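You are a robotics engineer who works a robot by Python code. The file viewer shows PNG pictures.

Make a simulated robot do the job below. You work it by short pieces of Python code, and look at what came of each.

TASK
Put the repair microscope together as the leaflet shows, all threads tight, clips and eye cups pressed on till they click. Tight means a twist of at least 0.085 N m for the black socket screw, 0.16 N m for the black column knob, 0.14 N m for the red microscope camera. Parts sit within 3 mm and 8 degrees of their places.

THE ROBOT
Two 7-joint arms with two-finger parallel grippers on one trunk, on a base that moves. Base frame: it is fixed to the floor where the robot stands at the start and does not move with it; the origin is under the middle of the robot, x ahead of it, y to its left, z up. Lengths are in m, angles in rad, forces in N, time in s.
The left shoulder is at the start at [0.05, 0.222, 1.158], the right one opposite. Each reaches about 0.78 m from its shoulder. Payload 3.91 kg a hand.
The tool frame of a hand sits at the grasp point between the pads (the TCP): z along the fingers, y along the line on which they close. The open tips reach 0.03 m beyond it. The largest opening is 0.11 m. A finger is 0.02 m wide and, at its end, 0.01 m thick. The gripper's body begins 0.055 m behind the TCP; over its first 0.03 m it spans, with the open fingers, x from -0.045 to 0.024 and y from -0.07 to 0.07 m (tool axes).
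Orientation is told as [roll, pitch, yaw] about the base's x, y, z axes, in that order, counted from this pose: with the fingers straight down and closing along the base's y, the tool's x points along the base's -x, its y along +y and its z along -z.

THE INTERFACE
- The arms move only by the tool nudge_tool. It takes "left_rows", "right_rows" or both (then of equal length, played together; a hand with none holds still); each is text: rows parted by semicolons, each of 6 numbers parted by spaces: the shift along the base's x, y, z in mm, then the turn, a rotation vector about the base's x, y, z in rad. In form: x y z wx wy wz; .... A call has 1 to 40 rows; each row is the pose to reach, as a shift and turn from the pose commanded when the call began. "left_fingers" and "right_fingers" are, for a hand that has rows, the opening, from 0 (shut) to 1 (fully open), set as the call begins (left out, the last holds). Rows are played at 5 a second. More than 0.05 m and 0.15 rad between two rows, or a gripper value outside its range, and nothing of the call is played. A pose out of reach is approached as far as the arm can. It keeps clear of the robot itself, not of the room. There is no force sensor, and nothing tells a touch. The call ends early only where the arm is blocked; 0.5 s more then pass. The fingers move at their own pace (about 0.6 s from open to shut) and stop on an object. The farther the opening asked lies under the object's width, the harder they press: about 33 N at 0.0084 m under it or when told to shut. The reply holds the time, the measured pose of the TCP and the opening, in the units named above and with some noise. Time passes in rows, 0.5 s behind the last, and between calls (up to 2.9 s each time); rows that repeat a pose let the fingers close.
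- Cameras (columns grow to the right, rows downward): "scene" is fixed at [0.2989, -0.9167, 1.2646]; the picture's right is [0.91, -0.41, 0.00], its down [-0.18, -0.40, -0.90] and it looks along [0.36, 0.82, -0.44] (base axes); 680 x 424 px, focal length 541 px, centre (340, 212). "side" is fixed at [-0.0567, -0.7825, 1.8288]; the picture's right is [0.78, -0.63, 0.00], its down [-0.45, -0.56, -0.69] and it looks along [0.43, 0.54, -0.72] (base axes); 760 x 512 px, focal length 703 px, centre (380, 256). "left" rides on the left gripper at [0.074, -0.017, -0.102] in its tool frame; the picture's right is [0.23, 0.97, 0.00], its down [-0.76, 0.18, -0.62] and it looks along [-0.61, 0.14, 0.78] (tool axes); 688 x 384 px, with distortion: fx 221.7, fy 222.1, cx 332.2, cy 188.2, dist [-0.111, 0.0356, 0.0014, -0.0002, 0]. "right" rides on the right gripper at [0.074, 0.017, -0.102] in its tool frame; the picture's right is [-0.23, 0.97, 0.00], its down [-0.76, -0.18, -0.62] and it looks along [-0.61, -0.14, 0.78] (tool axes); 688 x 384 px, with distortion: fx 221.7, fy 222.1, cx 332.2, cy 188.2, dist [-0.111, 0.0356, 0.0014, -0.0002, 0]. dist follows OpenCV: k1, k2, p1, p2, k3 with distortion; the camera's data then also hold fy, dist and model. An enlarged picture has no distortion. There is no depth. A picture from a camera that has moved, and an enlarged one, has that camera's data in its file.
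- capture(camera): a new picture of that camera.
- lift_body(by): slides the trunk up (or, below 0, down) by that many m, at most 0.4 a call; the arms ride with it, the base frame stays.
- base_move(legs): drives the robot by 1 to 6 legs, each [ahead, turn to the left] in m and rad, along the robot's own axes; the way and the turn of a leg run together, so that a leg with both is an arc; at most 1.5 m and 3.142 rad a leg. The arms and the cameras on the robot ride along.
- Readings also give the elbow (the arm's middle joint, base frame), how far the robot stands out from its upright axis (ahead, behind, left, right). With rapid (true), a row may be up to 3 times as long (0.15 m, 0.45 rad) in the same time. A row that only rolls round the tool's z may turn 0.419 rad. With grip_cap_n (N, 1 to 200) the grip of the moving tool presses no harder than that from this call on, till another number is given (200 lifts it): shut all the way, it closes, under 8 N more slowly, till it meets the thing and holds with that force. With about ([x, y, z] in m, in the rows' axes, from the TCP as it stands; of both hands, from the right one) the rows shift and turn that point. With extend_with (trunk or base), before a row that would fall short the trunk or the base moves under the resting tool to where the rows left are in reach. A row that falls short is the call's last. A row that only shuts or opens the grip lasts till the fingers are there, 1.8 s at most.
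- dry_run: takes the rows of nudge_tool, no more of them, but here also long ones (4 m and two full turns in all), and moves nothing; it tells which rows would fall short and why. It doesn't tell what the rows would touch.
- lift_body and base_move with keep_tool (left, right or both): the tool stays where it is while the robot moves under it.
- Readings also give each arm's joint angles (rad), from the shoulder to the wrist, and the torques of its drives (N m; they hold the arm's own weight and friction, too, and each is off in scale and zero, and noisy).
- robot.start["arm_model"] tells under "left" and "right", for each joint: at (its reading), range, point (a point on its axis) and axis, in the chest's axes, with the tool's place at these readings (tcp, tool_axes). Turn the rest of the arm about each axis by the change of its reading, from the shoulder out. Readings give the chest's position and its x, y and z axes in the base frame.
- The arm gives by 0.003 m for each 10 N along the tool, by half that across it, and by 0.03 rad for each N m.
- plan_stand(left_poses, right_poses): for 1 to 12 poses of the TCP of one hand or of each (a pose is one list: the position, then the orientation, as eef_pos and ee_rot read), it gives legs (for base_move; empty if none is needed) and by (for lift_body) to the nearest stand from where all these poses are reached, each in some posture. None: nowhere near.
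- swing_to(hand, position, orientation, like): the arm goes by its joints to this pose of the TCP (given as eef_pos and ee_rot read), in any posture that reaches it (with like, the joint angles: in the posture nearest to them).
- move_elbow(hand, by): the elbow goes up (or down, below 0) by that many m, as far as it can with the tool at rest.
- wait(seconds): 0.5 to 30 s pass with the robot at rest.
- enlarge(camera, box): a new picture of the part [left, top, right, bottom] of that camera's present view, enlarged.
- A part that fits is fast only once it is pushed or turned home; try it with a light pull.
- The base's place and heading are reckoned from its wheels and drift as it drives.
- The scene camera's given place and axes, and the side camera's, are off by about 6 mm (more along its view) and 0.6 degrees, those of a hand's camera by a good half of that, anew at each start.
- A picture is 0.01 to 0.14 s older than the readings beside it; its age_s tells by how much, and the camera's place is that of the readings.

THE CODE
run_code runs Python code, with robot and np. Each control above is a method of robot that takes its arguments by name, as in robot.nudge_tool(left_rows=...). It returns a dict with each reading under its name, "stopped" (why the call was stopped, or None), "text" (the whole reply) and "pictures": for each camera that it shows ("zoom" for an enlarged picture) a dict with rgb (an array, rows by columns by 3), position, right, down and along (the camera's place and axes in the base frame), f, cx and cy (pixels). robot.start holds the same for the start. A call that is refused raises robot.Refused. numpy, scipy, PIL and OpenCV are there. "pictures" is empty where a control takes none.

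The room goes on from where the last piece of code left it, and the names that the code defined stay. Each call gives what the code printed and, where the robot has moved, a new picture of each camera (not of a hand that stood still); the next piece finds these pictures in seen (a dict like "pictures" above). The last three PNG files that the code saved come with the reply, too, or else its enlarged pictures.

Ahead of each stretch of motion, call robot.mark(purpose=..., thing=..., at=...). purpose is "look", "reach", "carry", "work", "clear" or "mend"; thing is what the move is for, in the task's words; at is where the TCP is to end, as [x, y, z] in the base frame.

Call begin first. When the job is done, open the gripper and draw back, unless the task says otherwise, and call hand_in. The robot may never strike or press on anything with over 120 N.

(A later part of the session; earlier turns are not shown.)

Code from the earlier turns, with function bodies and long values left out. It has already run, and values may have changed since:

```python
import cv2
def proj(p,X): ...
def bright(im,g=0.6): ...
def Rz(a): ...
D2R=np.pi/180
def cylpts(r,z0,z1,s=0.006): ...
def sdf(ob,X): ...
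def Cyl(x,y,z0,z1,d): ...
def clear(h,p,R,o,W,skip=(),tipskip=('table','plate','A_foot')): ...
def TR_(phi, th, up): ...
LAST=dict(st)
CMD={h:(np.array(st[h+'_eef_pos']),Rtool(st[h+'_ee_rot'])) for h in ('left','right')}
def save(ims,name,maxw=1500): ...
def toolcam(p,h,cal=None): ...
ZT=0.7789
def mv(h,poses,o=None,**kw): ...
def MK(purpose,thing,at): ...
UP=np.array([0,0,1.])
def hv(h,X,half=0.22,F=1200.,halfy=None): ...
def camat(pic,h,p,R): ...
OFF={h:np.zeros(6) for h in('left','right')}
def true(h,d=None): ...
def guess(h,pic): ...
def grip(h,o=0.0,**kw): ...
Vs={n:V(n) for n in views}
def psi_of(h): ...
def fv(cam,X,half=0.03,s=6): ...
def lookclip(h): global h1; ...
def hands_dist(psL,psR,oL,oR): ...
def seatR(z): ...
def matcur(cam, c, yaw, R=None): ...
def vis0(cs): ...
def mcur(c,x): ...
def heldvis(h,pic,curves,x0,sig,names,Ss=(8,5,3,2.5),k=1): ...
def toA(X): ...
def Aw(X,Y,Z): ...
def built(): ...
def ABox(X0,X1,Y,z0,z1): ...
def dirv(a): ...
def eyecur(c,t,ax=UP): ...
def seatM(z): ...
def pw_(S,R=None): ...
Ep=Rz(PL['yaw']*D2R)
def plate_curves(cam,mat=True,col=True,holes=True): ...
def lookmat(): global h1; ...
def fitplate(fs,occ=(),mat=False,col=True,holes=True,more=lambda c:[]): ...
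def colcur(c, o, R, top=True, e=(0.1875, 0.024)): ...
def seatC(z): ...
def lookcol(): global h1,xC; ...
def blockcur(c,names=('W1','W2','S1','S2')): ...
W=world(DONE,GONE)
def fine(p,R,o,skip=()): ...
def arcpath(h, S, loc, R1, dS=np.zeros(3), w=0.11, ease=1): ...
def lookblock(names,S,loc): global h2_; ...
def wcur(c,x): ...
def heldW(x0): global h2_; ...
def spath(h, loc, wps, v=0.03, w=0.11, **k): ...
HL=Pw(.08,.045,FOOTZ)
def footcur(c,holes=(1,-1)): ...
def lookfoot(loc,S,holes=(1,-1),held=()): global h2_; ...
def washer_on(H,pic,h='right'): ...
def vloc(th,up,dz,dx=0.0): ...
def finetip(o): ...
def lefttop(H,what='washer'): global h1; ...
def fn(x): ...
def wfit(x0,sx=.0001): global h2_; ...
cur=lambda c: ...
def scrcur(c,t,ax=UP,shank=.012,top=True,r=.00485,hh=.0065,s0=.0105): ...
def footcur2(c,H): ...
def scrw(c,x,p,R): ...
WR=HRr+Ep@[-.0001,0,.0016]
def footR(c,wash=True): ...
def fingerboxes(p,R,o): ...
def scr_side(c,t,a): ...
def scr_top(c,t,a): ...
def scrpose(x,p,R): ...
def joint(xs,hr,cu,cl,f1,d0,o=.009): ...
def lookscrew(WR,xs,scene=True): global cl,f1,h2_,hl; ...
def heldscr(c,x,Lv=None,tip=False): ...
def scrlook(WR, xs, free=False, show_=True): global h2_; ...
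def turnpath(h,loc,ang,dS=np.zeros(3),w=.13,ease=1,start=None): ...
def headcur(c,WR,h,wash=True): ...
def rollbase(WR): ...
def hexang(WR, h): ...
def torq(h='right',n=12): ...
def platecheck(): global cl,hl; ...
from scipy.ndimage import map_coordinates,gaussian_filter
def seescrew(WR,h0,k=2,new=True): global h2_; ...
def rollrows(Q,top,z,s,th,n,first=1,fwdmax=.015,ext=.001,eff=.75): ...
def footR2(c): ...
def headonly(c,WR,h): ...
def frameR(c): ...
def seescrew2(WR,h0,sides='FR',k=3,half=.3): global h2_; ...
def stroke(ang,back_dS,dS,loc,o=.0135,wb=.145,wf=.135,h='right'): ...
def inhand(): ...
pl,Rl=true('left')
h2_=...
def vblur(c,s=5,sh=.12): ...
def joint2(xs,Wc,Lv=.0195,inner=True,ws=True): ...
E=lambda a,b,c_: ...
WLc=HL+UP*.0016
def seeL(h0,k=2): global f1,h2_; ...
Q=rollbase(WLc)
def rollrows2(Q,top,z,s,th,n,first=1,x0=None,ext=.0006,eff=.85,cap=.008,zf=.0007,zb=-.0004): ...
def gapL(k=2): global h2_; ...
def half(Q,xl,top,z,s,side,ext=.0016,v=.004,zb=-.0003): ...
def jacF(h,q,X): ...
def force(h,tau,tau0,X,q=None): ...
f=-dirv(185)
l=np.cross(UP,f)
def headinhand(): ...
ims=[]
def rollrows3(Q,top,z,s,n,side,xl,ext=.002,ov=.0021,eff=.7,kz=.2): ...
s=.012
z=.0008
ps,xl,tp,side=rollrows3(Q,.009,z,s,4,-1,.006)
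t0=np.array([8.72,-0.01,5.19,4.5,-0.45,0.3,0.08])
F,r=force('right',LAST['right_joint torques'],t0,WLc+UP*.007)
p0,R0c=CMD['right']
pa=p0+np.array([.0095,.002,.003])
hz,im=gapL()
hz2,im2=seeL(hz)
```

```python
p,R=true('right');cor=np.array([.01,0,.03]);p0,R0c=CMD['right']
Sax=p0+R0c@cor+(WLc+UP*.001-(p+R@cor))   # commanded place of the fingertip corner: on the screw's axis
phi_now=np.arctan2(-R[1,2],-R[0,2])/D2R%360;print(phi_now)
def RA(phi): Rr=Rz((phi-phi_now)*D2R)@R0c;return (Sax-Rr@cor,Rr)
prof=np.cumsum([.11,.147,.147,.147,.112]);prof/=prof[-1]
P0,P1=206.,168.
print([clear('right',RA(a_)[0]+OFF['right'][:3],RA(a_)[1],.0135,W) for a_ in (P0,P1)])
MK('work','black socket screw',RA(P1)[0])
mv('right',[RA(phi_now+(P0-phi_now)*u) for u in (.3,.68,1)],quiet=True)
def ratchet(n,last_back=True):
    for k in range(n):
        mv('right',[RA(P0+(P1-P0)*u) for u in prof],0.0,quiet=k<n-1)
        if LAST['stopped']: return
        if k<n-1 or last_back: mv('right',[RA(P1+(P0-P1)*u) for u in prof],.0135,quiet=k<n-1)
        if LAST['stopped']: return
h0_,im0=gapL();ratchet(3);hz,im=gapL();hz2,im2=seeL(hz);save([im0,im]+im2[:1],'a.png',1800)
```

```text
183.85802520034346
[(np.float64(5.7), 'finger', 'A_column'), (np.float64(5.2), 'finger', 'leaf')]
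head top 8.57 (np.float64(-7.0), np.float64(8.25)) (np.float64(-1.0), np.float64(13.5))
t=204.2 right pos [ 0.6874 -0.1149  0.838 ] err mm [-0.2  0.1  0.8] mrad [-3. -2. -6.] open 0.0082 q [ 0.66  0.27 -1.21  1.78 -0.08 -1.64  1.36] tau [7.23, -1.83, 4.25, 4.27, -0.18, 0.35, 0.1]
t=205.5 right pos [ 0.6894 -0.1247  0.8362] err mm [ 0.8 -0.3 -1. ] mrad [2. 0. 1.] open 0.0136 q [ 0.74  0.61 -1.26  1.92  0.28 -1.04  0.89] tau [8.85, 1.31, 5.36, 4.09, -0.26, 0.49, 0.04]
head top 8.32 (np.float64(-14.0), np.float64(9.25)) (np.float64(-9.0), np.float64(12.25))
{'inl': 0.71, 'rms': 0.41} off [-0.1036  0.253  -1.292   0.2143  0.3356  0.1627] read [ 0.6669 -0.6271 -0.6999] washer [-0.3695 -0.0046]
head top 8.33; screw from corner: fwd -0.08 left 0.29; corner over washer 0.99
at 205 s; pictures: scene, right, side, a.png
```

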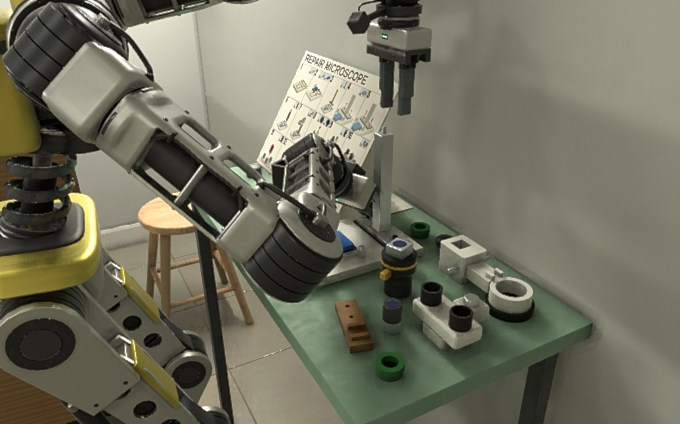

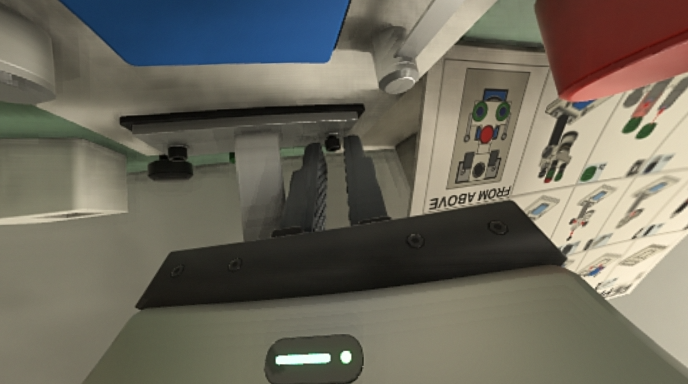

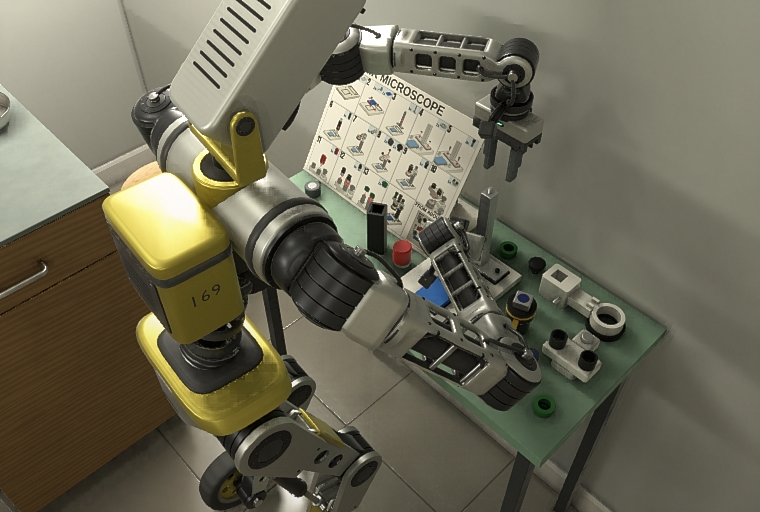

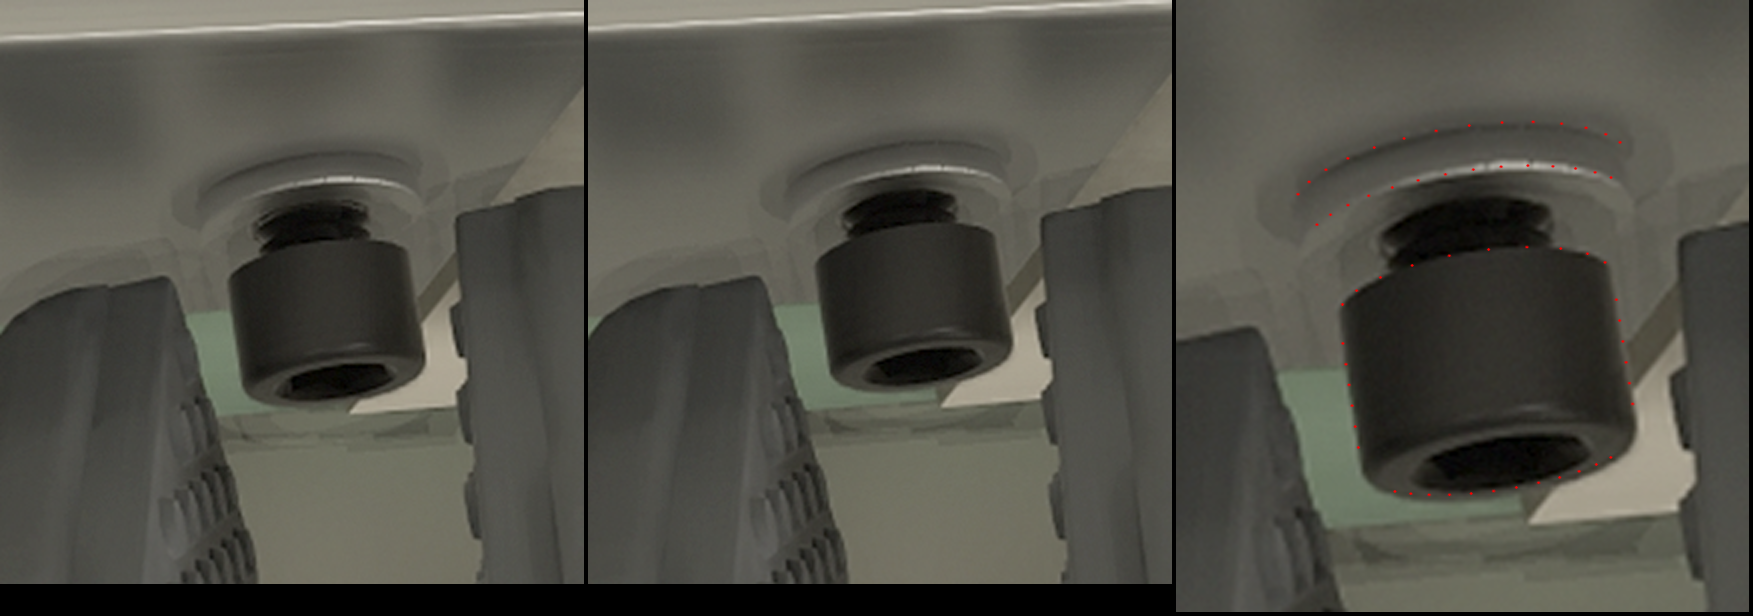

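```python
ims=[]
for j in range(3):
    ratchet(6);hz,im=gapL();ims.append(im)
    if LAST['stopped']: break
save(ims,'a.png',1800)
```

```text
t=220.8 right pos [ 0.6876 -0.1151  0.8367] err mm [ 0.  -0.1 -0.5] mrad [-0. -3. -1.] open 0.0089 q [ 0.65  0.26 -1.19  1.78 -0.09 -1.63  1.34] tau [7.47, -2.34, 4.26, 5.07, -0.34, -0.03, 0.2]
t=222.3 right pos [ 0.6892 -0.124   0.8367] err mm [ 0.6  0.4 -0.5] mrad [-3.  1.  3.] open 0.0142 q [ 0.73  0.6  -1.25  1.93  0.28 -1.05  0.87] tau [8.14, 0.83, 5.66, 4.18, -0.35, 0.5, 0.11]
head top 7.70 (np.float64(-8.0), np.float64(12.25)) (np.float64(-4.0), np.float64(9.5))
t=237.5 right pos [ 0.6883 -0.115   0.8375] err mm [0.7 0.  0.3] mrad [ 1.  3. -2.] open 0.0083 q [ 0.64  0.26 -1.18  1.78 -0.1  -1.63  1.33] tau [8.47, -2.21, 4.63, 4.94, -0.55, 0.33, 0.08]
t=238.8 right pos [ 0.6896 -0.1247  0.8371] err mm [ 1.  -0.3 -0.1] mrad [-5.  0.  0.] open 0.0133 q [ 0.72  0.6  -1.24  1.92  0.27 -1.05  0.87] tau [8.68, 0.86, 5.5, 4.19, -0.28, 0.41, 0.11]
head top 7.16 (np.float64(-13.0), np.float64(5.75)) (np.float64(-9.0), np.float64(-2.0))
t=253.8 right pos [ 0.687  -0.115   0.8382] err mm [-0.6  0.   1. ] mrad [-6.  3. -2.] open 0.009 q [ 0.63  0.26 -1.17  1.78 -0.1  -1.63  1.32] tau [7.6, -2.06, 4.43, 4.57, -0.29, 0.41, 0.12]
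t=255.1 right pos [ 0.6878 -0.1245  0.8371] err mm [-0.8 -0.1 -0.1] mrad [ 2. -4.  4.] open 0.0137 q [ 0.71  0.6  -1.22  1.93  0.27 -1.05  0.86] tau [8.64, 1.2, 5.55, 4.66, -0.25, 0.5, 0.05]
head top 6.58 (np.float64(-5.0), np.float64(1.75)) (np.float64(-3.0), np.float64(-11.25))
at 255 s; pictures: scene, side, a.png
```

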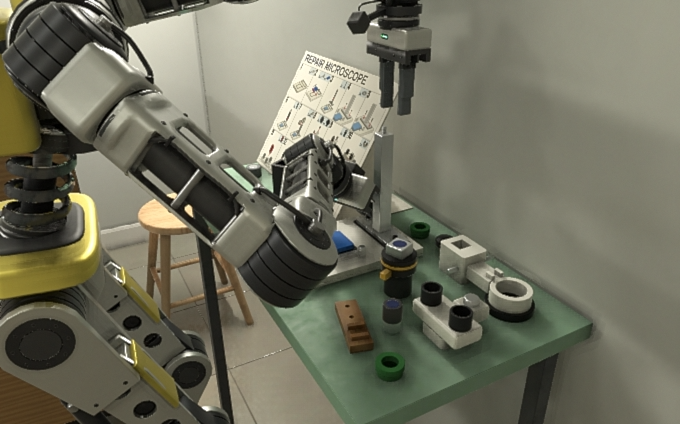

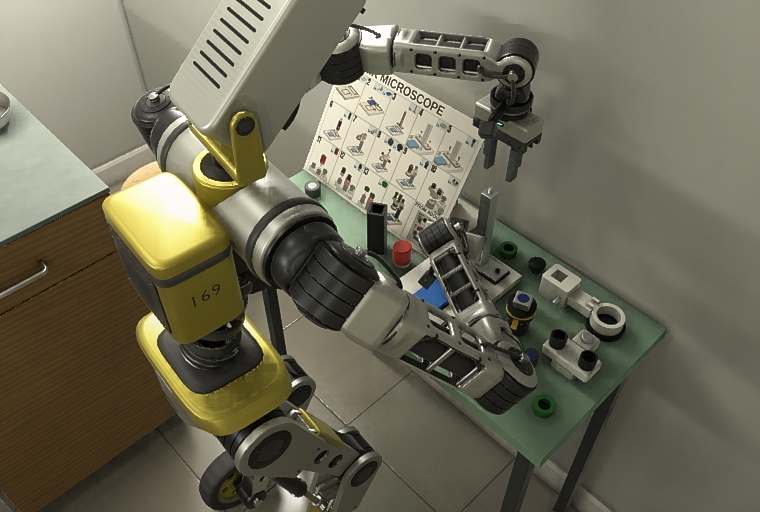

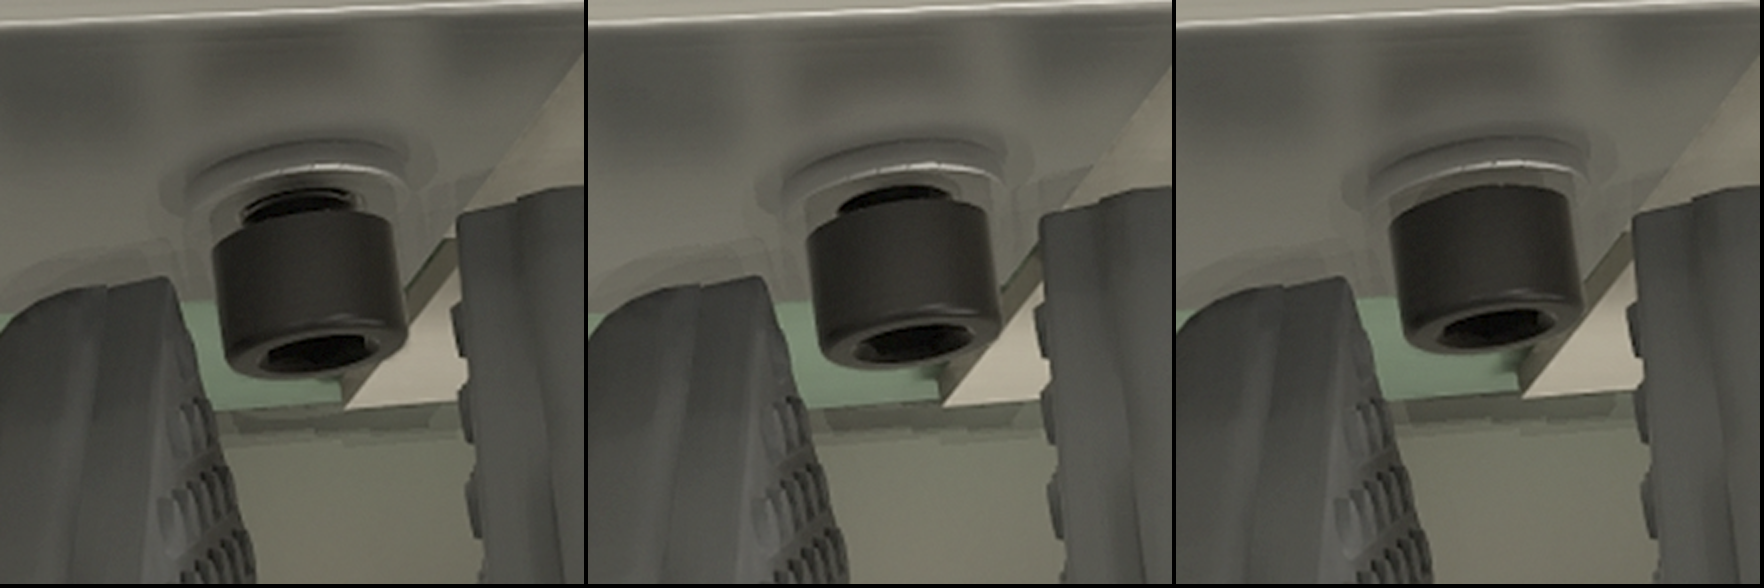

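```python
def topview(H,h,half=.008,n=240,cam='left',g=60):
    hh=hv(cam,H+UP*h,0.04,1330.,0.04);p,R=true(cam) if cam=='right' else (pl,Rl);c=camat(hh,cam,p,R);gr=np.linspace(-half,half,n);X,Y=np.meshgrid(gr,-gr)
    uv=proj(c,(H+UP*h+X[...,None]*Ep[:,0]+Y[...,None]*Ep[:,1]).reshape(-1,3)).reshape(n,n,2).astype(np.float32)
    im=cv2.remap(c['rgb'],uv[...,0],uv[...,1],cv2.INTER_CUBIC).astype(float);return (255*np.clip(im/g,0,1)**.7).astype(np.uint8)
def zoomhead():
    hh=hv('right',WLc+UP*.005,0.05,1330.,0.04);im=cv2.resize(hh['rgb'],None,fx=3.2,fy=3.2,interpolation=cv2.INTER_CUBIC).astype(float);return (255*np.clip(im/60,0,1)**.7).astype(np.uint8)
ratchet(4);hz,im=gapL();A=[zoomhead()];B=[topview(WLc,hz)]
ratchet(1);hz,im=gapL();A.append(zoomhead());B.append(topview(WLc,hz))
save(A+B,'a.png',1500)
```

```text
t=265.2 right pos [ 0.6868 -0.1158  0.837 ] err mm [-0.8 -0.8 -0.2] mrad [-2. -2. -3.] open 0.0084 q [ 0.62  0.26 -1.16  1.78 -0.11 -1.63  1.31] tau [7.44, -2.13, 4.0, 5.31, -0.25, 0.23, 0.08]
t=266.6 right pos [ 0.6884 -0.1243  0.8382] err mm [-0.2  0.1  1. ] mrad [ 0. -3.  4.] open 0.0134 q [ 0.7   0.6  -1.21  1.93  0.28 -1.05  0.85] tau [7.95, 1.36, 5.33, 4.34, -0.33, 0.51, 0.05]
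head top 6.20 (np.float64(-9.0), np.float64(4.0)) (np.float64(-8.0), np.float64(-12.5))
t=267.9 right pos [ 0.6885 -0.1151  0.8363] err mm [ 0.9 -0.1 -0.9] mrad [-4.  1.  6.] open 0.0086 q [ 0.62  0.26 -1.16  1.78 -0.12 -1.62  1.31] tau [7.91, -2.3, 4.38, 4.91, -0.54, 0.38, 0.18]
t=269.3 right pos [ 0.6882 -0.1246  0.836 ] err mm [-0.4 -0.2 -1.2] mrad [ 4. -3. -2.] open 0.0138 q [ 0.7   0.59 -1.21  1.93  0.27 -1.05  0.86] tau [8.81, 0.49, 5.61, 4.59, -0.27, 0.34, 0.05]
head top 5.42 (np.float64(-10.0), np.float64(6.5)) (np.float64(-10.0), np.float64(-17.25))
at 269 s; pictures: scene, side, a.png
```

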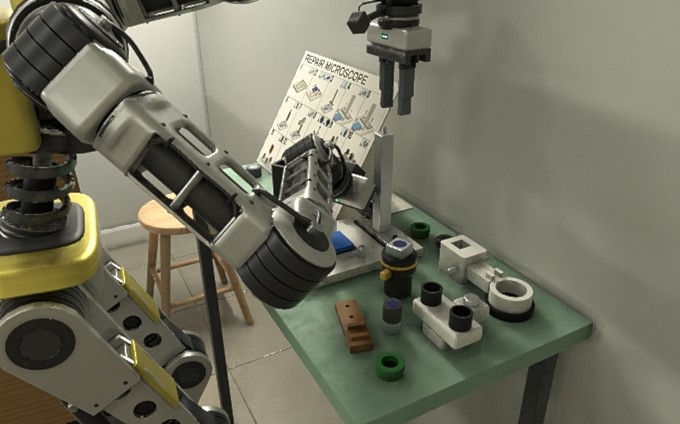

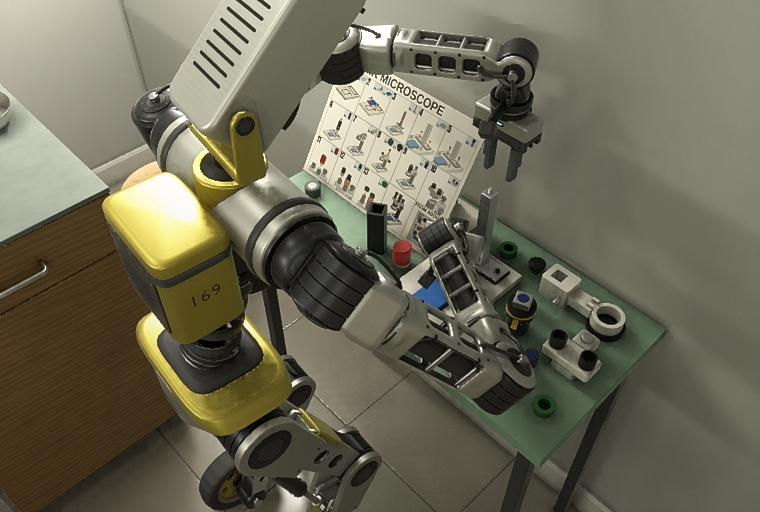

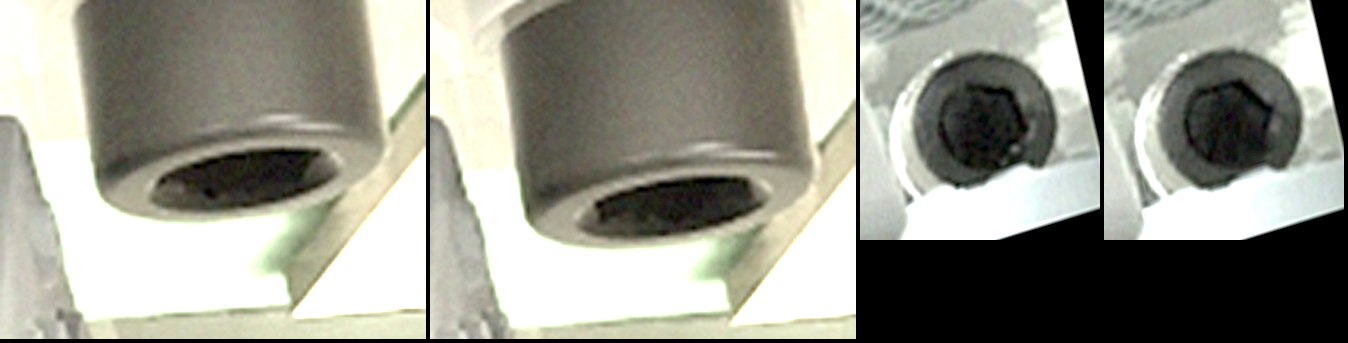

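```python
def hexfit(im,half=.008,a0=-40,a1=150):
    G=gaussian_filter(im.astype(float).mean(2),1.5);n=G.shape[0];k=(n-1)/(2*half)
    def S(X,Y): return map_coordinates(G,[(half-Y)*k,(X+half)*k],order=1,mode='nearest')
    best=(-1,);a=np.linspace(a0-10,a1+30,50)*D2R
    for cx in np.arange(-.0015,.0016,.0001):
        for cy in np.arange(-.0015,.0016,.0001):
            s_=(S(cx+.0051*np.cos(a),cy+.0051*np.sin(a))-S(cx+.0045*np.cos(a),cy+.0045*np.sin(a))).mean()
            if s_>best[0]: best=(s_,cx,cy)
    _,cx,cy=best;a=np.linspace(a0,a1,120);out=(-1e9,)
    for th in np.arange(0,60,1.):
        for af in (.0024,.00255,.0027):
          for ox in (-.0003,-.00015,0,.00015):
            r=af/np.cos((((a-th)%60)-30)*D2R);s_=(S(cx+ox+(r+.00025)*np.cos(a*D2R),cy+(r+.00025)*np.sin(a*D2R))-S(cx+ox+(r-.00015)*np.cos(a*D2R),cy+(r-.00015)*np.sin(a*D2R))).mean()
            if s_>out[0]: out=(s_,th,af,ox)
    o=im.copy();pts=[(int(((cx+out[3]+out[2]/.866*np.cos((out[1]+60*j)*D2R))+half)*k),int((half-(cy+out[2]/.866*np.sin((out[1]+60*j)*D2R)))*k)) for j in range(6)]
    for q in pts: cv2.circle(o,q,2,(255,0,0),-1)
    return out[1],o,(cx,cy)
angs=[hexfit(b)[0] for b in B];print(angs);B=[hexfit(b)[1] for b in B]
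for k in range(4):
    ratchet(1);th_,o,cc_=hexfit(topview(WLc,.006));B.append(o);d=(angs[-1]-th_+5)%60-5;angs.append(th_);print('corner at',th_,'turned',d)
    if d<27: break
save(B,'a.png',1500)
```

```text
[np.float64(52.0), np.float64(16.0)]
t=270.7 right pos [ 0.687  -0.1154  0.837 ] err mm [-0.6 -0.4 -0.2] mrad [-1. -4. -6.] open 0.0084 q [ 0.62  0.25 -1.16  1.78 -0.12 -1.63  1.31] tau [7.43, -2.39, 4.1, 5.28, -0.23, 0.36, 0.15]
t=272.0 right pos [ 0.6889 -0.1232  0.8368] err mm [ 0.3  1.2 -0.4] mrad [-2. -4.  4.] open 0.0131 q [ 0.7   0.59 -1.21  1.92  0.27 -1.05  0.85] tau [8.73, 1.34, 5.31, 4.32, -0.24, 0.5, 0.06]
corner at 39.0 turned 37.0
t=273.3 right pos [ 0.6879 -0.1163  0.836 ] err mm [ 0.3 -1.3 -1.2] mrad [-4. -3. -7.] open 0.0089 q [ 0.62  0.25 -1.16  1.78 -0.12 -1.63  1.31] tau [7.42, -2.39, 4.03, 5.23, -0.24, 0.32, 0.1]
t=274.7 right pos [ 0.6888 -0.1244  0.8373] err mm [0.2 0.  0.1] mrad [ 2. -5. -2.] open 0.0138 q [ 0.7   0.6  -1.21  1.93  0.27 -1.05  0.85] tau [8.42, 1.02, 5.62, 4.52, -0.33, 0.37, 0.11]
corner at 5.0 turned 34.0
t=276.0 right pos [ 0.6881 -0.1153  0.8394] err mm [ 0.5 -0.3  2.2] mrad [-0. -0. -2.] open 0.0086 q [ 0.61  0.25 -1.15  1.78 -0.12 -1.63  1.3 ] tau [6.94, -1.9, 4.02, 4.46, -0.09, 0.34, 0.13]
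t=277.5 right pos [ 0.6897 -0.1232  0.8386] err mm [1.1 1.2 1.4] mrad [1. 1. 3.] open 0.0135 q [ 0.7   0.59 -1.2   1.93  0.28 -1.05  0.84] tau [8.05, 0.95, 5.75, 4.76, -0.39, 0.36, 0.13]
corner at 30.0 turned 35.0
t=278.8 right pos [ 0.6875 -0.1163  0.838 ] err mm [-0.1 -1.3  0.8] mrad [-8. -4. -5.] open 0.0078 q [ 0.62  0.25 -1.16  1.78 -0.12 -1.63  1.3 ] tau [6.68, -2.48, 3.3, 4.82, 0.06, 0.36, 0.11]
t=280.2 right pos [ 0.6887 -0.1227  0.8372] err mm [0.1 1.7 0. ] mrad [ 1. -2.  2.] open 0.0138 q [ 0.69  0.59 -1.2   1.92  0.27 -1.06  0.84] tau [8.48, 1.17, 5.51, 4.31, -0.32, 0.38, 0.13]
corner at 48.0 turned 42.0
at 280 s; pictures: scene, side, a.png
```

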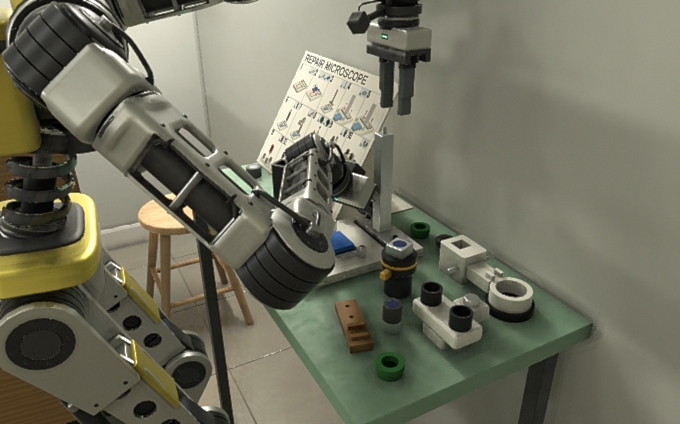

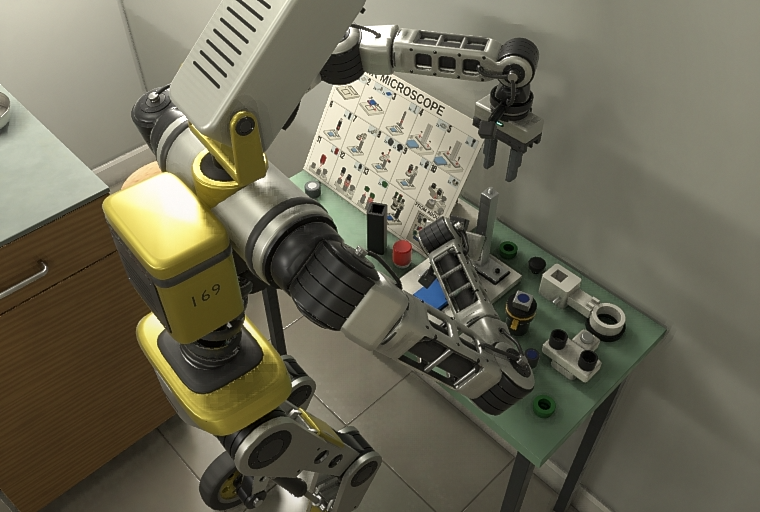

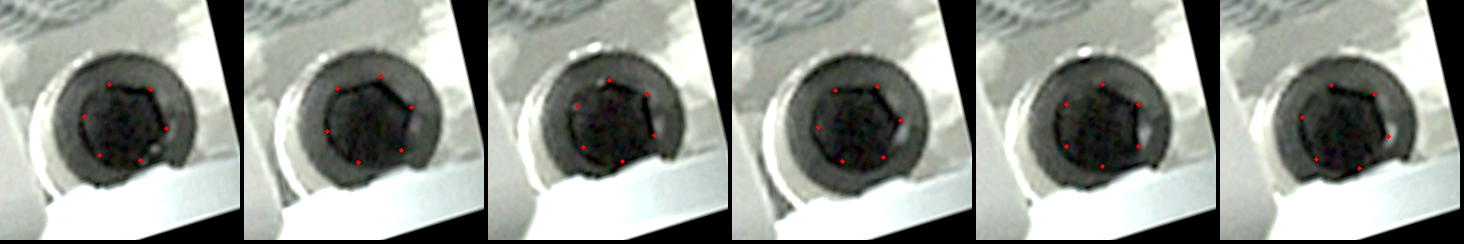

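```python
hz,im=gapL(3);hz2,im2=seeL(.006);save([im]+im2,'a.png',1800)
hh=hv('right',WR+UP*.004,0.05,1330.,0.05);save([cv2.resize(bright(hh['rgb'],.7),None,fx=5,fy=5,interpolation=cv2.INTER_CUBIC)],'b.png')
```

```text
head top 5.43 (np.float64(-3.0), np.float64(-0.75)) (np.float64(-3.0), np.float64(-24.5))
{'inl': 0.68, 'rms': 0.33} off [-0.4638  1.2787 -0.5203 -1.3104 -2.2217  1.6044] read [-0.3559  1.181  -0.5534] washer [-0.3833  0.1003]
head top 5.49; screw from corner: fwd -0.26 left -0.74; corner over washer 1.79
at 280 s; pictures: a.png, b.png
```

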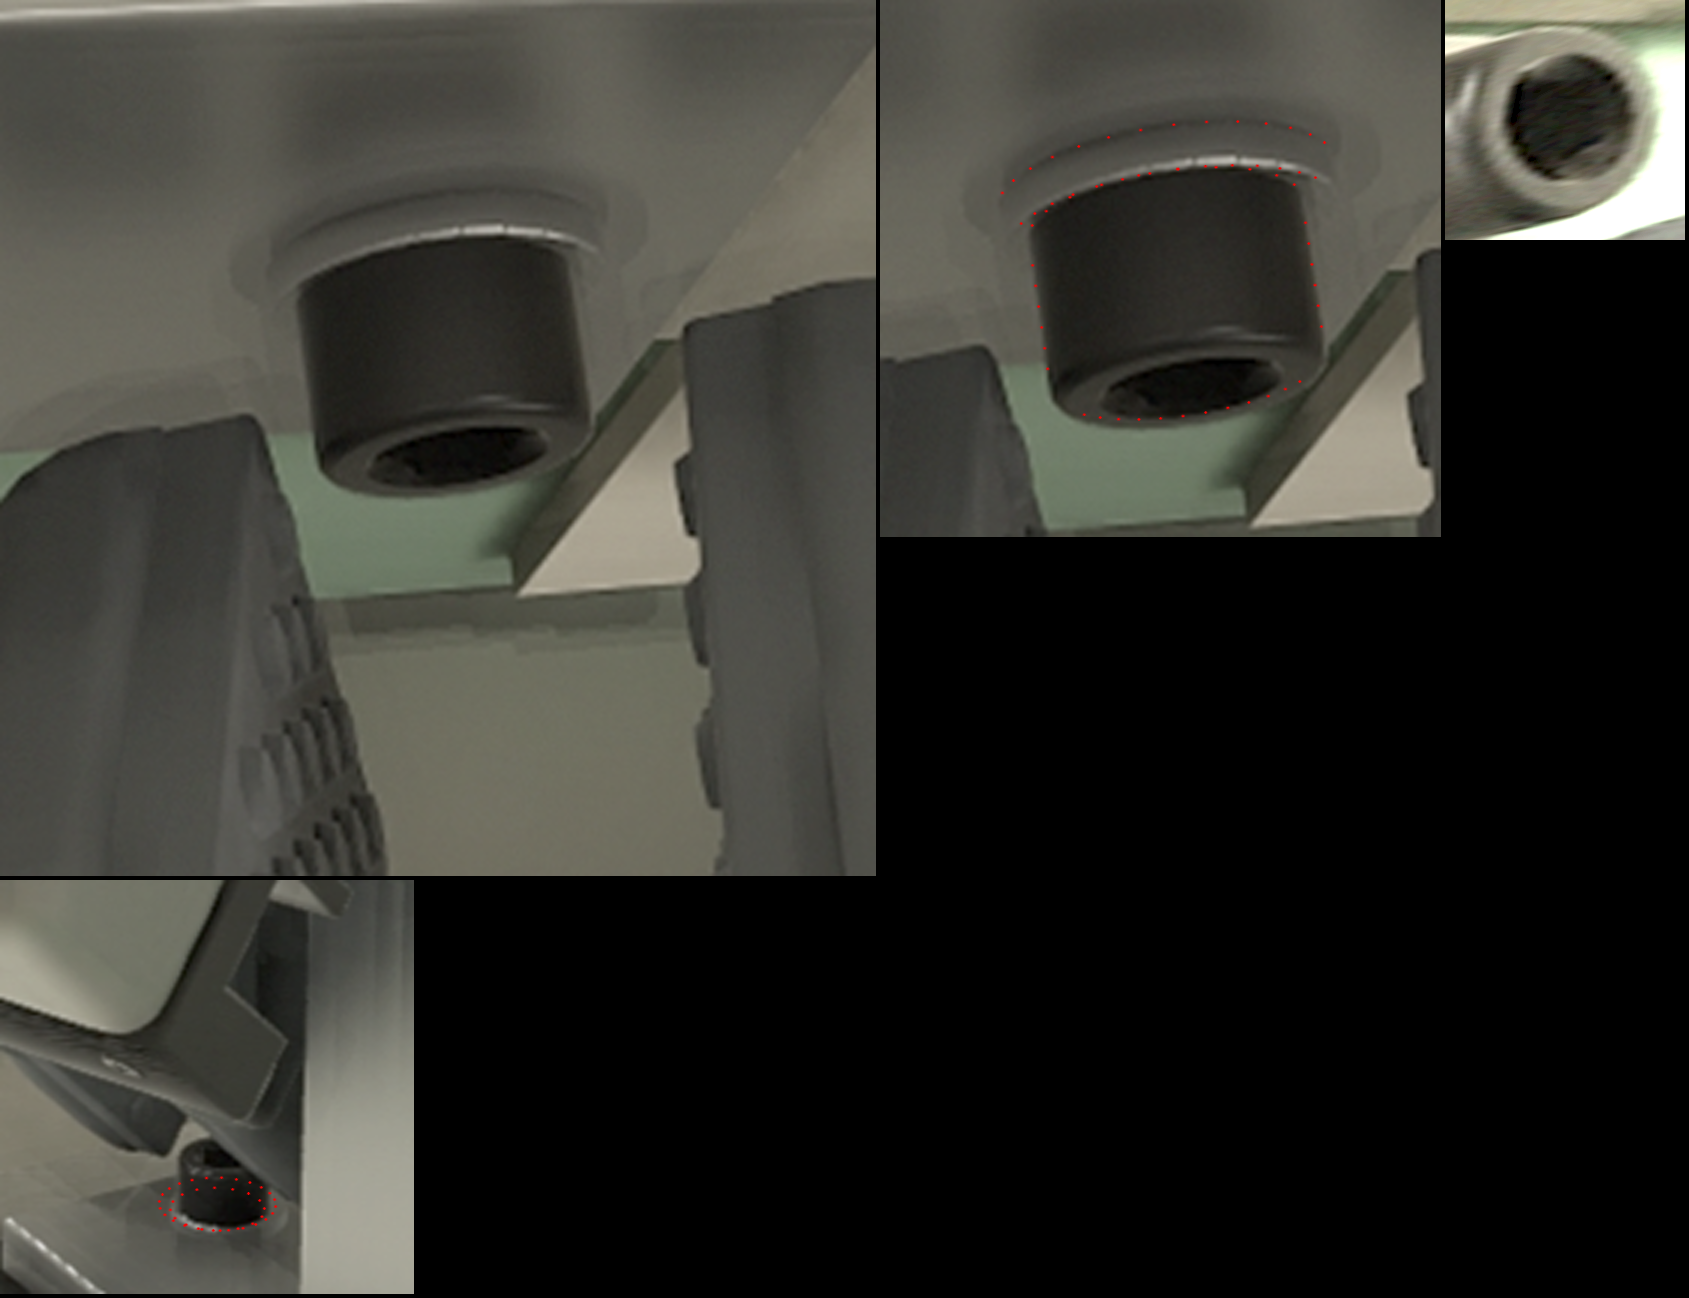

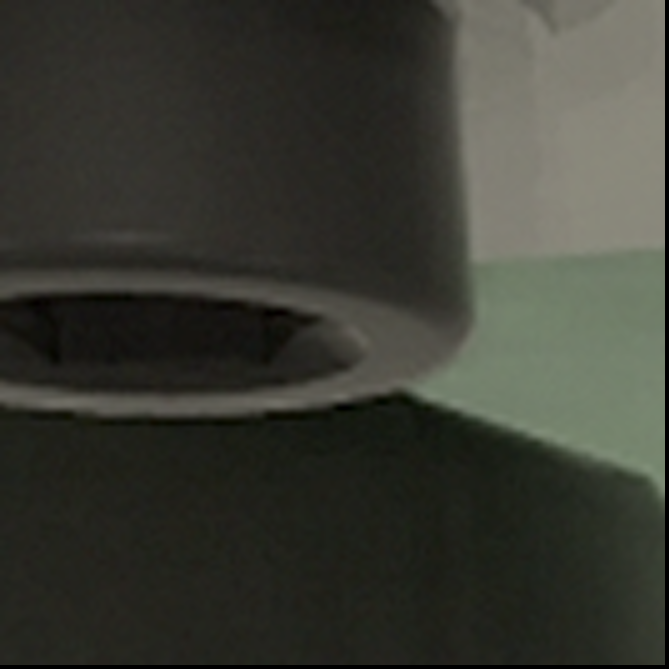

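```python
Sax=Sax+[0.0003,-.0004,-.0008]
mv('right',[RA(P0)],quiet=True)
B=B[-1:]
for k in range(3):
    ratchet(1);th_,o,cc_=hexfit(topview(WLc,.006));B.append(o);d=(angs[-1]-th_+5)%60-5;angs.append(th_);print('corner at',th_,'turned',d)
    if d<27: break
save(B,'a.png',1500)
```

```text
t=281.9 right pos [ 0.6878 -0.1161  0.8364] err mm [-0.1 -0.7  0. ] mrad [-4.  3. -1.] open 0.0088 q [ 0.61  0.25 -1.14  1.78 -0.12 -1.63  1.29] tau [8.11, -1.93, 4.65, 5.01, -0.53, 0.26, 0.14]
t=283.3 right pos [ 0.6896 -0.1254  0.8366] err mm [ 0.7 -0.6  0.2] mrad [ 2. -4.  6.] open 0.0137 q [ 0.68  0.59 -1.19  1.92  0.27 -1.05  0.83] tau [8.57, 0.79, 5.45, 4.34, -0.21, 0.37, 0.04]
corner at 17.0 turned 31.0
t=284.6 right pos [ 0.6878 -0.1151  0.8376] err mm [-0.1  0.3  1.2] mrad [ 2.  3. -2.] open 0.0082 q [ 0.61  0.25 -1.15  1.78 -0.12 -1.62  1.3 ] tau [8.0, -2.14, 4.38, 4.94, -0.38, 0.33, 0.22]
t=285.9 right pos [ 0.6877 -0.125   0.8363] err mm [-1.2 -0.2 -0.1] mrad [ 4. -4.  4.] open 0.0131 q [ 0.69  0.59 -1.2   1.93  0.27 -1.05  0.84] tau [8.6, 1.24, 5.16, 4.36, -0.24, 0.49, 0.07]
corner at 46.0 turned 31.0
t=287.2 right pos [ 0.6868 -0.1148  0.8359] err mm [-1.1  0.6 -0.5] mrad [-6. -1. -3.] open 0.0086 q [ 0.61  0.25 -1.15  1.78 -0.13 -1.63  1.29] tau [7.87, -2.23, 4.46, 5.13, -0.43, 0.39, 0.22]
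t=288.5 right pos [ 0.689  -0.1246  0.8366] err mm [0.1 0.2 0.2] mrad [-1.  3. -1.] open 0.0134 q [ 0.69  0.59 -1.19  1.92  0.28 -1.06  0.83] tau [8.6, 1.05, 5.55, 4.84, -0.25, 0.52, 0.06]
corner at 47.0 turned -1.0
at 288 s; pictures: scene, side, a.png
```

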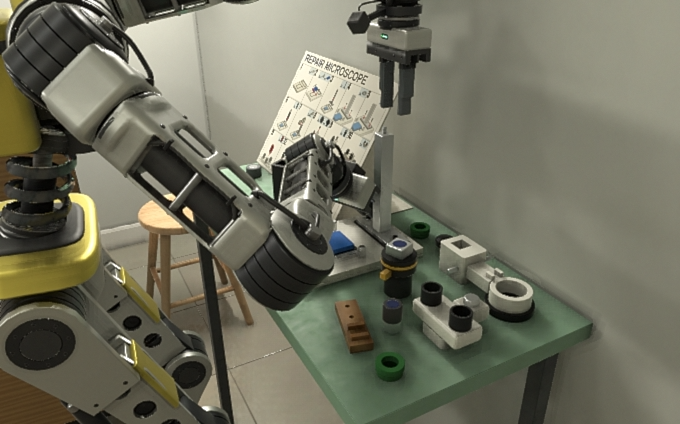

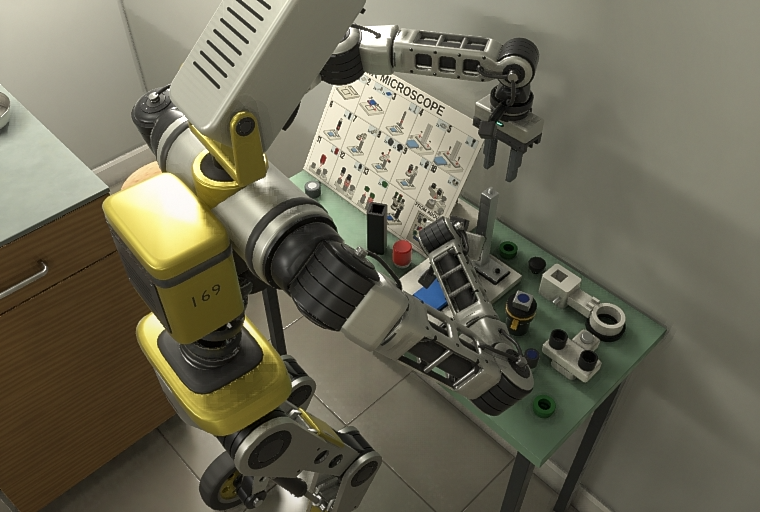

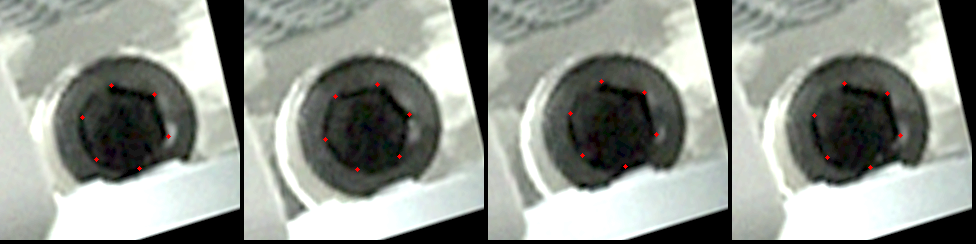

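```python
c=Vs['hl1'];K0=np.array([.45,.105,ZT+.0025])
def rect(c,X,half=.07,n=840,g=.7):
    gr=np.linspace(-half,half,n);U,V=np.meshgrid(gr,gr)   # picture up = +x, picture left = +y
    uv=proj(c,np.stack([X[0]-V,X[1]-U,0*U+X[2]],-1).reshape(-1,3)).reshape(n,n,2).astype(np.float32)
    return bright(cv2.remap(c['rgb'],uv[...,0],uv[...,1],cv2.INTER_CUBIC),g)
f1=fv('scene',K0,.075);
save([rect(Vs['hl1'],K0,n=700),rect(f1,K0,n=700)],'a.png')
print(Vs['hl1']['position'],Vs['mS1']['position'])
save([cv2.resize(bright(f1['rgb'],.7),None,fx=2,fy=2,interpolation=cv2.INTER_CUBIC)],'b.png')
u,v=proj(c,K0);save([cv2.resize(bright(c['rgb'][0:220,int(u)-160:int(u)+160],.6),None,fx=4,fy=4,interpolation=cv2.INTER_CUBIC)],'c.png')
```

```text
[0.4675 0.0151 1.1569] [ 0.3038 -0.9214  1.2633]
at 288 s; pictures: a.png, b.png, c.png
```

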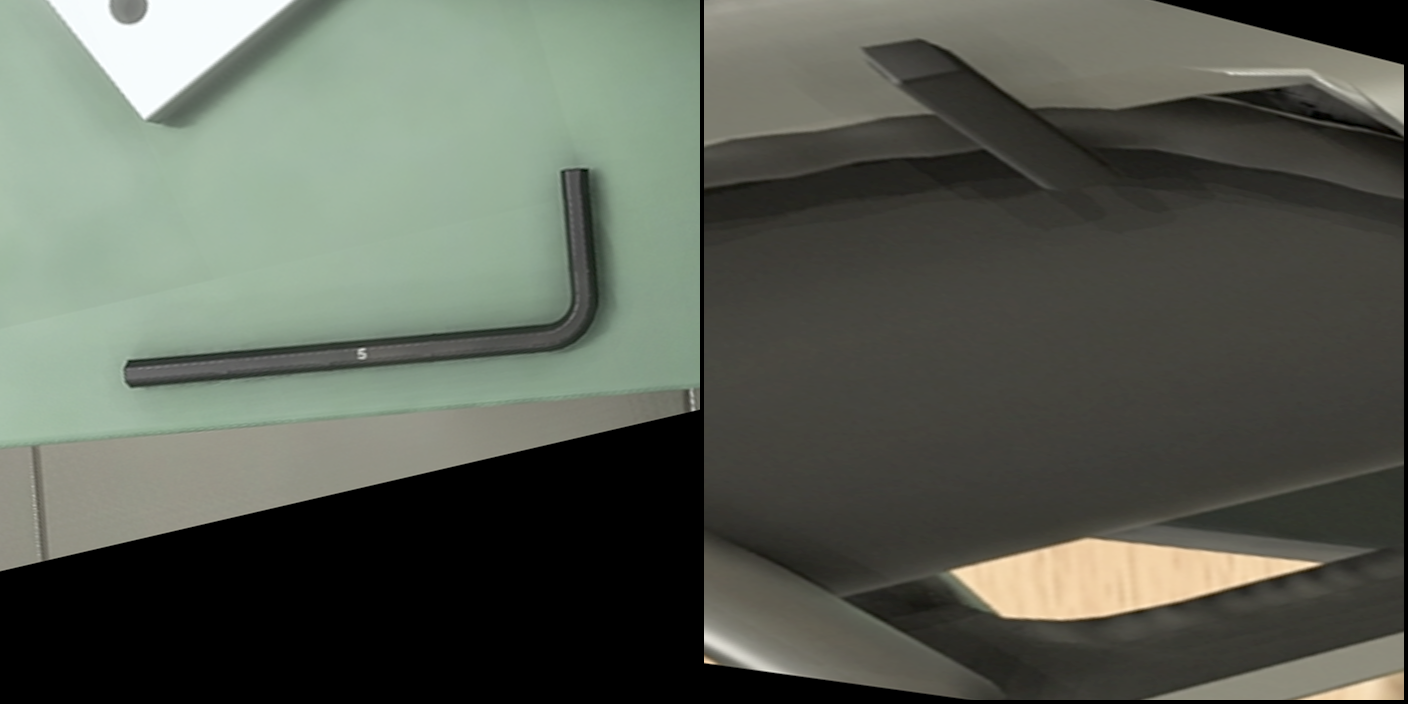

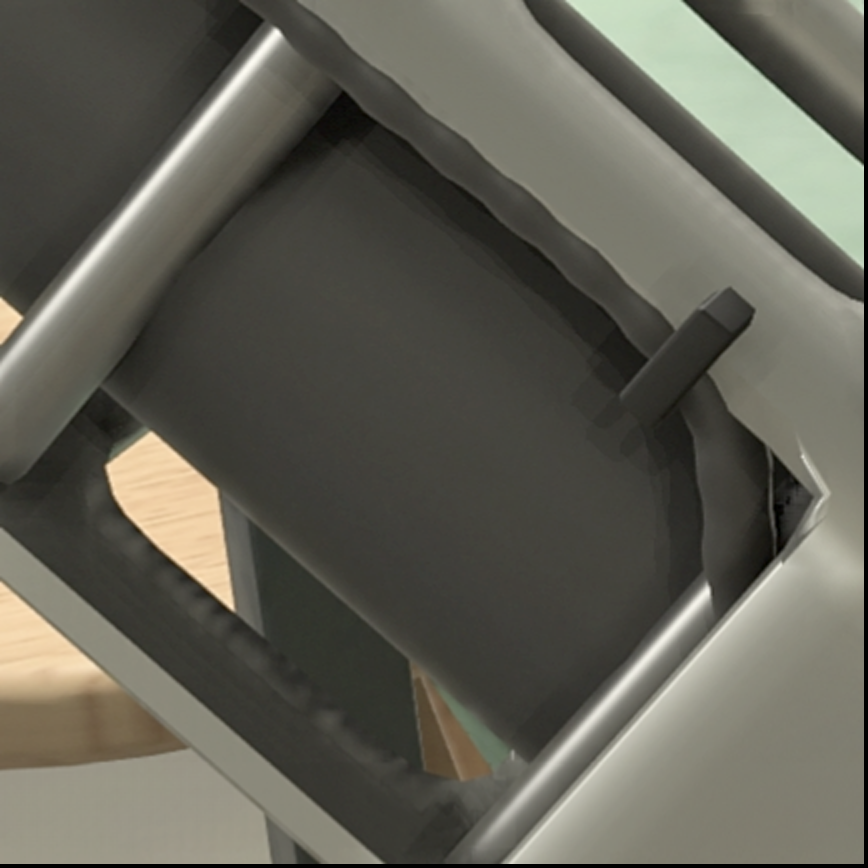

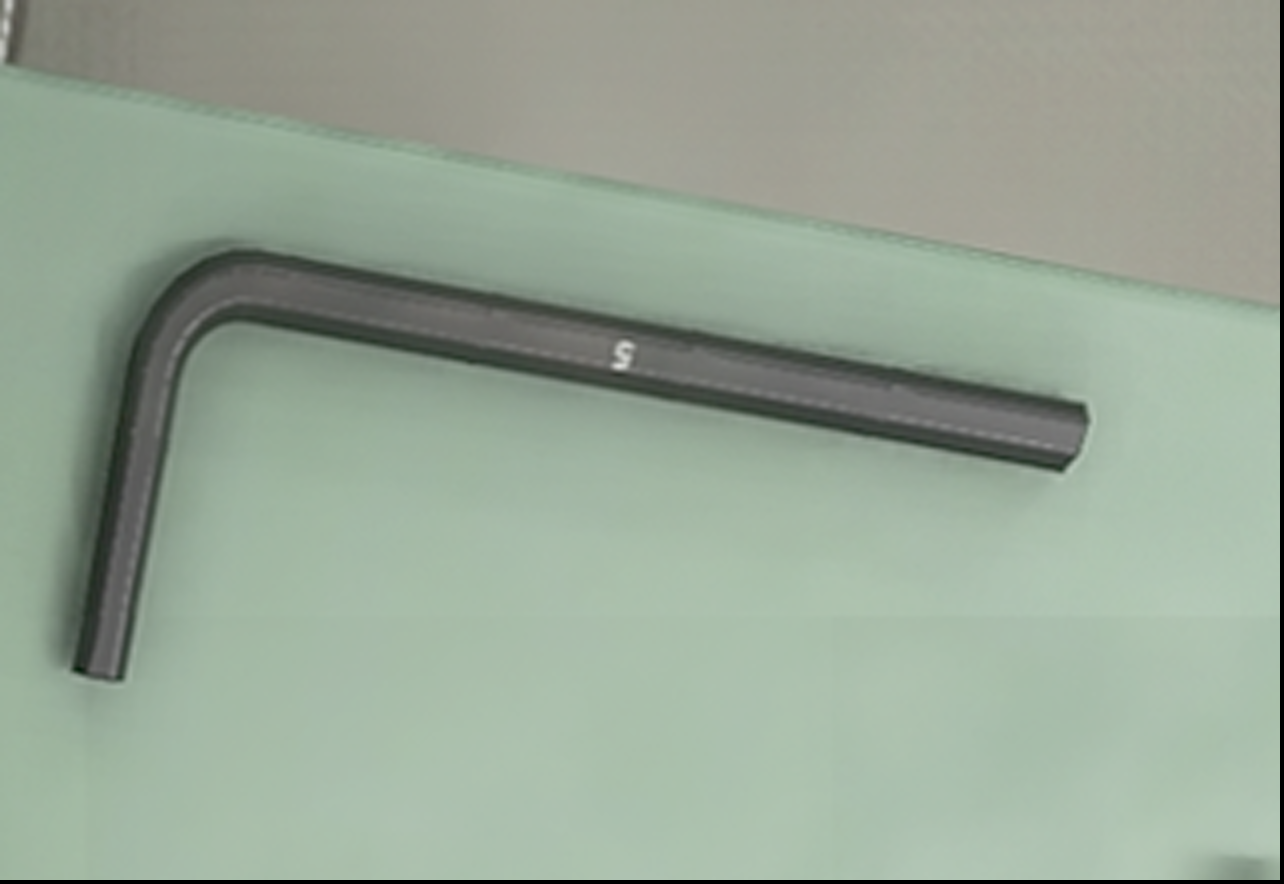

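```python
ct0=toolcam(h2_,'right')
def keygrip(th,a,d):
    # key tip in the tool frame: fingertip corner lies a behind the short leg and d under the long arm's axis
    return vloc(th,0,d-.033,a)
def keypts(): return np.vstack([cylpts(.0029,0,.03,.004),cylpts(.0029,.003,.093,.004)[:,[2,1,0]]*[-1,1,1]+[0,0,.033]])
W['A_scrL']=Cyl(HL[0],HL[1],HL[2],HL[2]+.008,.01);W.pop('scr2',None)
for th,a,d in ((45,.045,.009),(45,.06,.009),(40,.04,.008),(35,.03,.008),(35,.06,.008),(30,.02,.008),(20,.06,.006),(20,.075,.006)):
    loc=keygrip(th,a,d);cam=ct0['position'];ang=lambda X:np.arctan2(X[0]-cam[0],X[2]-cam[2])/D2R
    out=[]
    for H in (WLc,WR):
        ok=[]
        for phi in range(120,350,3):
            R=TR_(phi,th,0);p=H+UP*.003-R@loc;c_=clear('right',p,R,.005,W)[0]
            kp=keypts()@Rz((phi-180)*D2R).T+H+UP*.003;ck=min(sdf(ob,kp).min() for n,ob in W.items() if n not in('A_scrL','A_scrR','A_foot','plate'))*1000
            if min(c_,ck)>4: ok.append(phi)
        out.append([(int(r[0]),int(r[-1])) for r in np.split(ok,np.where(np.diff(ok)>3)[0]+1)] if ok else [])
    print(th,a,'tip shows by deg',round(ang(loc)-ang([.01,0,.03]),1),out)
th_,o,cc_=hexfit(topview(WR,.006),a0=-130,a1=60);print(th_,cc_);save([o,topview(WR,.006,n=480)],'a.png')
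```

```text
45 0.045 tip shows by deg 2.3 [[(159, 225)], [(144, 231), (258, 300)]]
45 0.06 tip shows by deg 0.8 [[(150, 240)], [(132, 222), (267, 297)]]
40 0.04 tip shows by deg 1.9 [[(156, 225)], [(144, 231), (258, 303)]]
35 0.03 tip shows by deg 2.2 [[(153, 219)], [(153, 231), (258, 309)]]
35 0.06 tip shows by deg -2.1 [[(150, 237)], [(132, 231), (258, 303)]]
30 0.02 tip shows by deg 3.1 [[(153, 201)], [(168, 231), (258, 318)]]
20 0.06 tip shows by deg -6.3 [[(156, 225)], [(144, 231), (258, 318)]]
20 0.075 tip shows by deg -8.7 [[(141, 240), (309, 312)], [(129, 228), (261, 312)]]
14.0 (np.float64(0.0001000000000000007), np.float64(-0.00039999999999999953))
at 288 s; pictures: a.png
```

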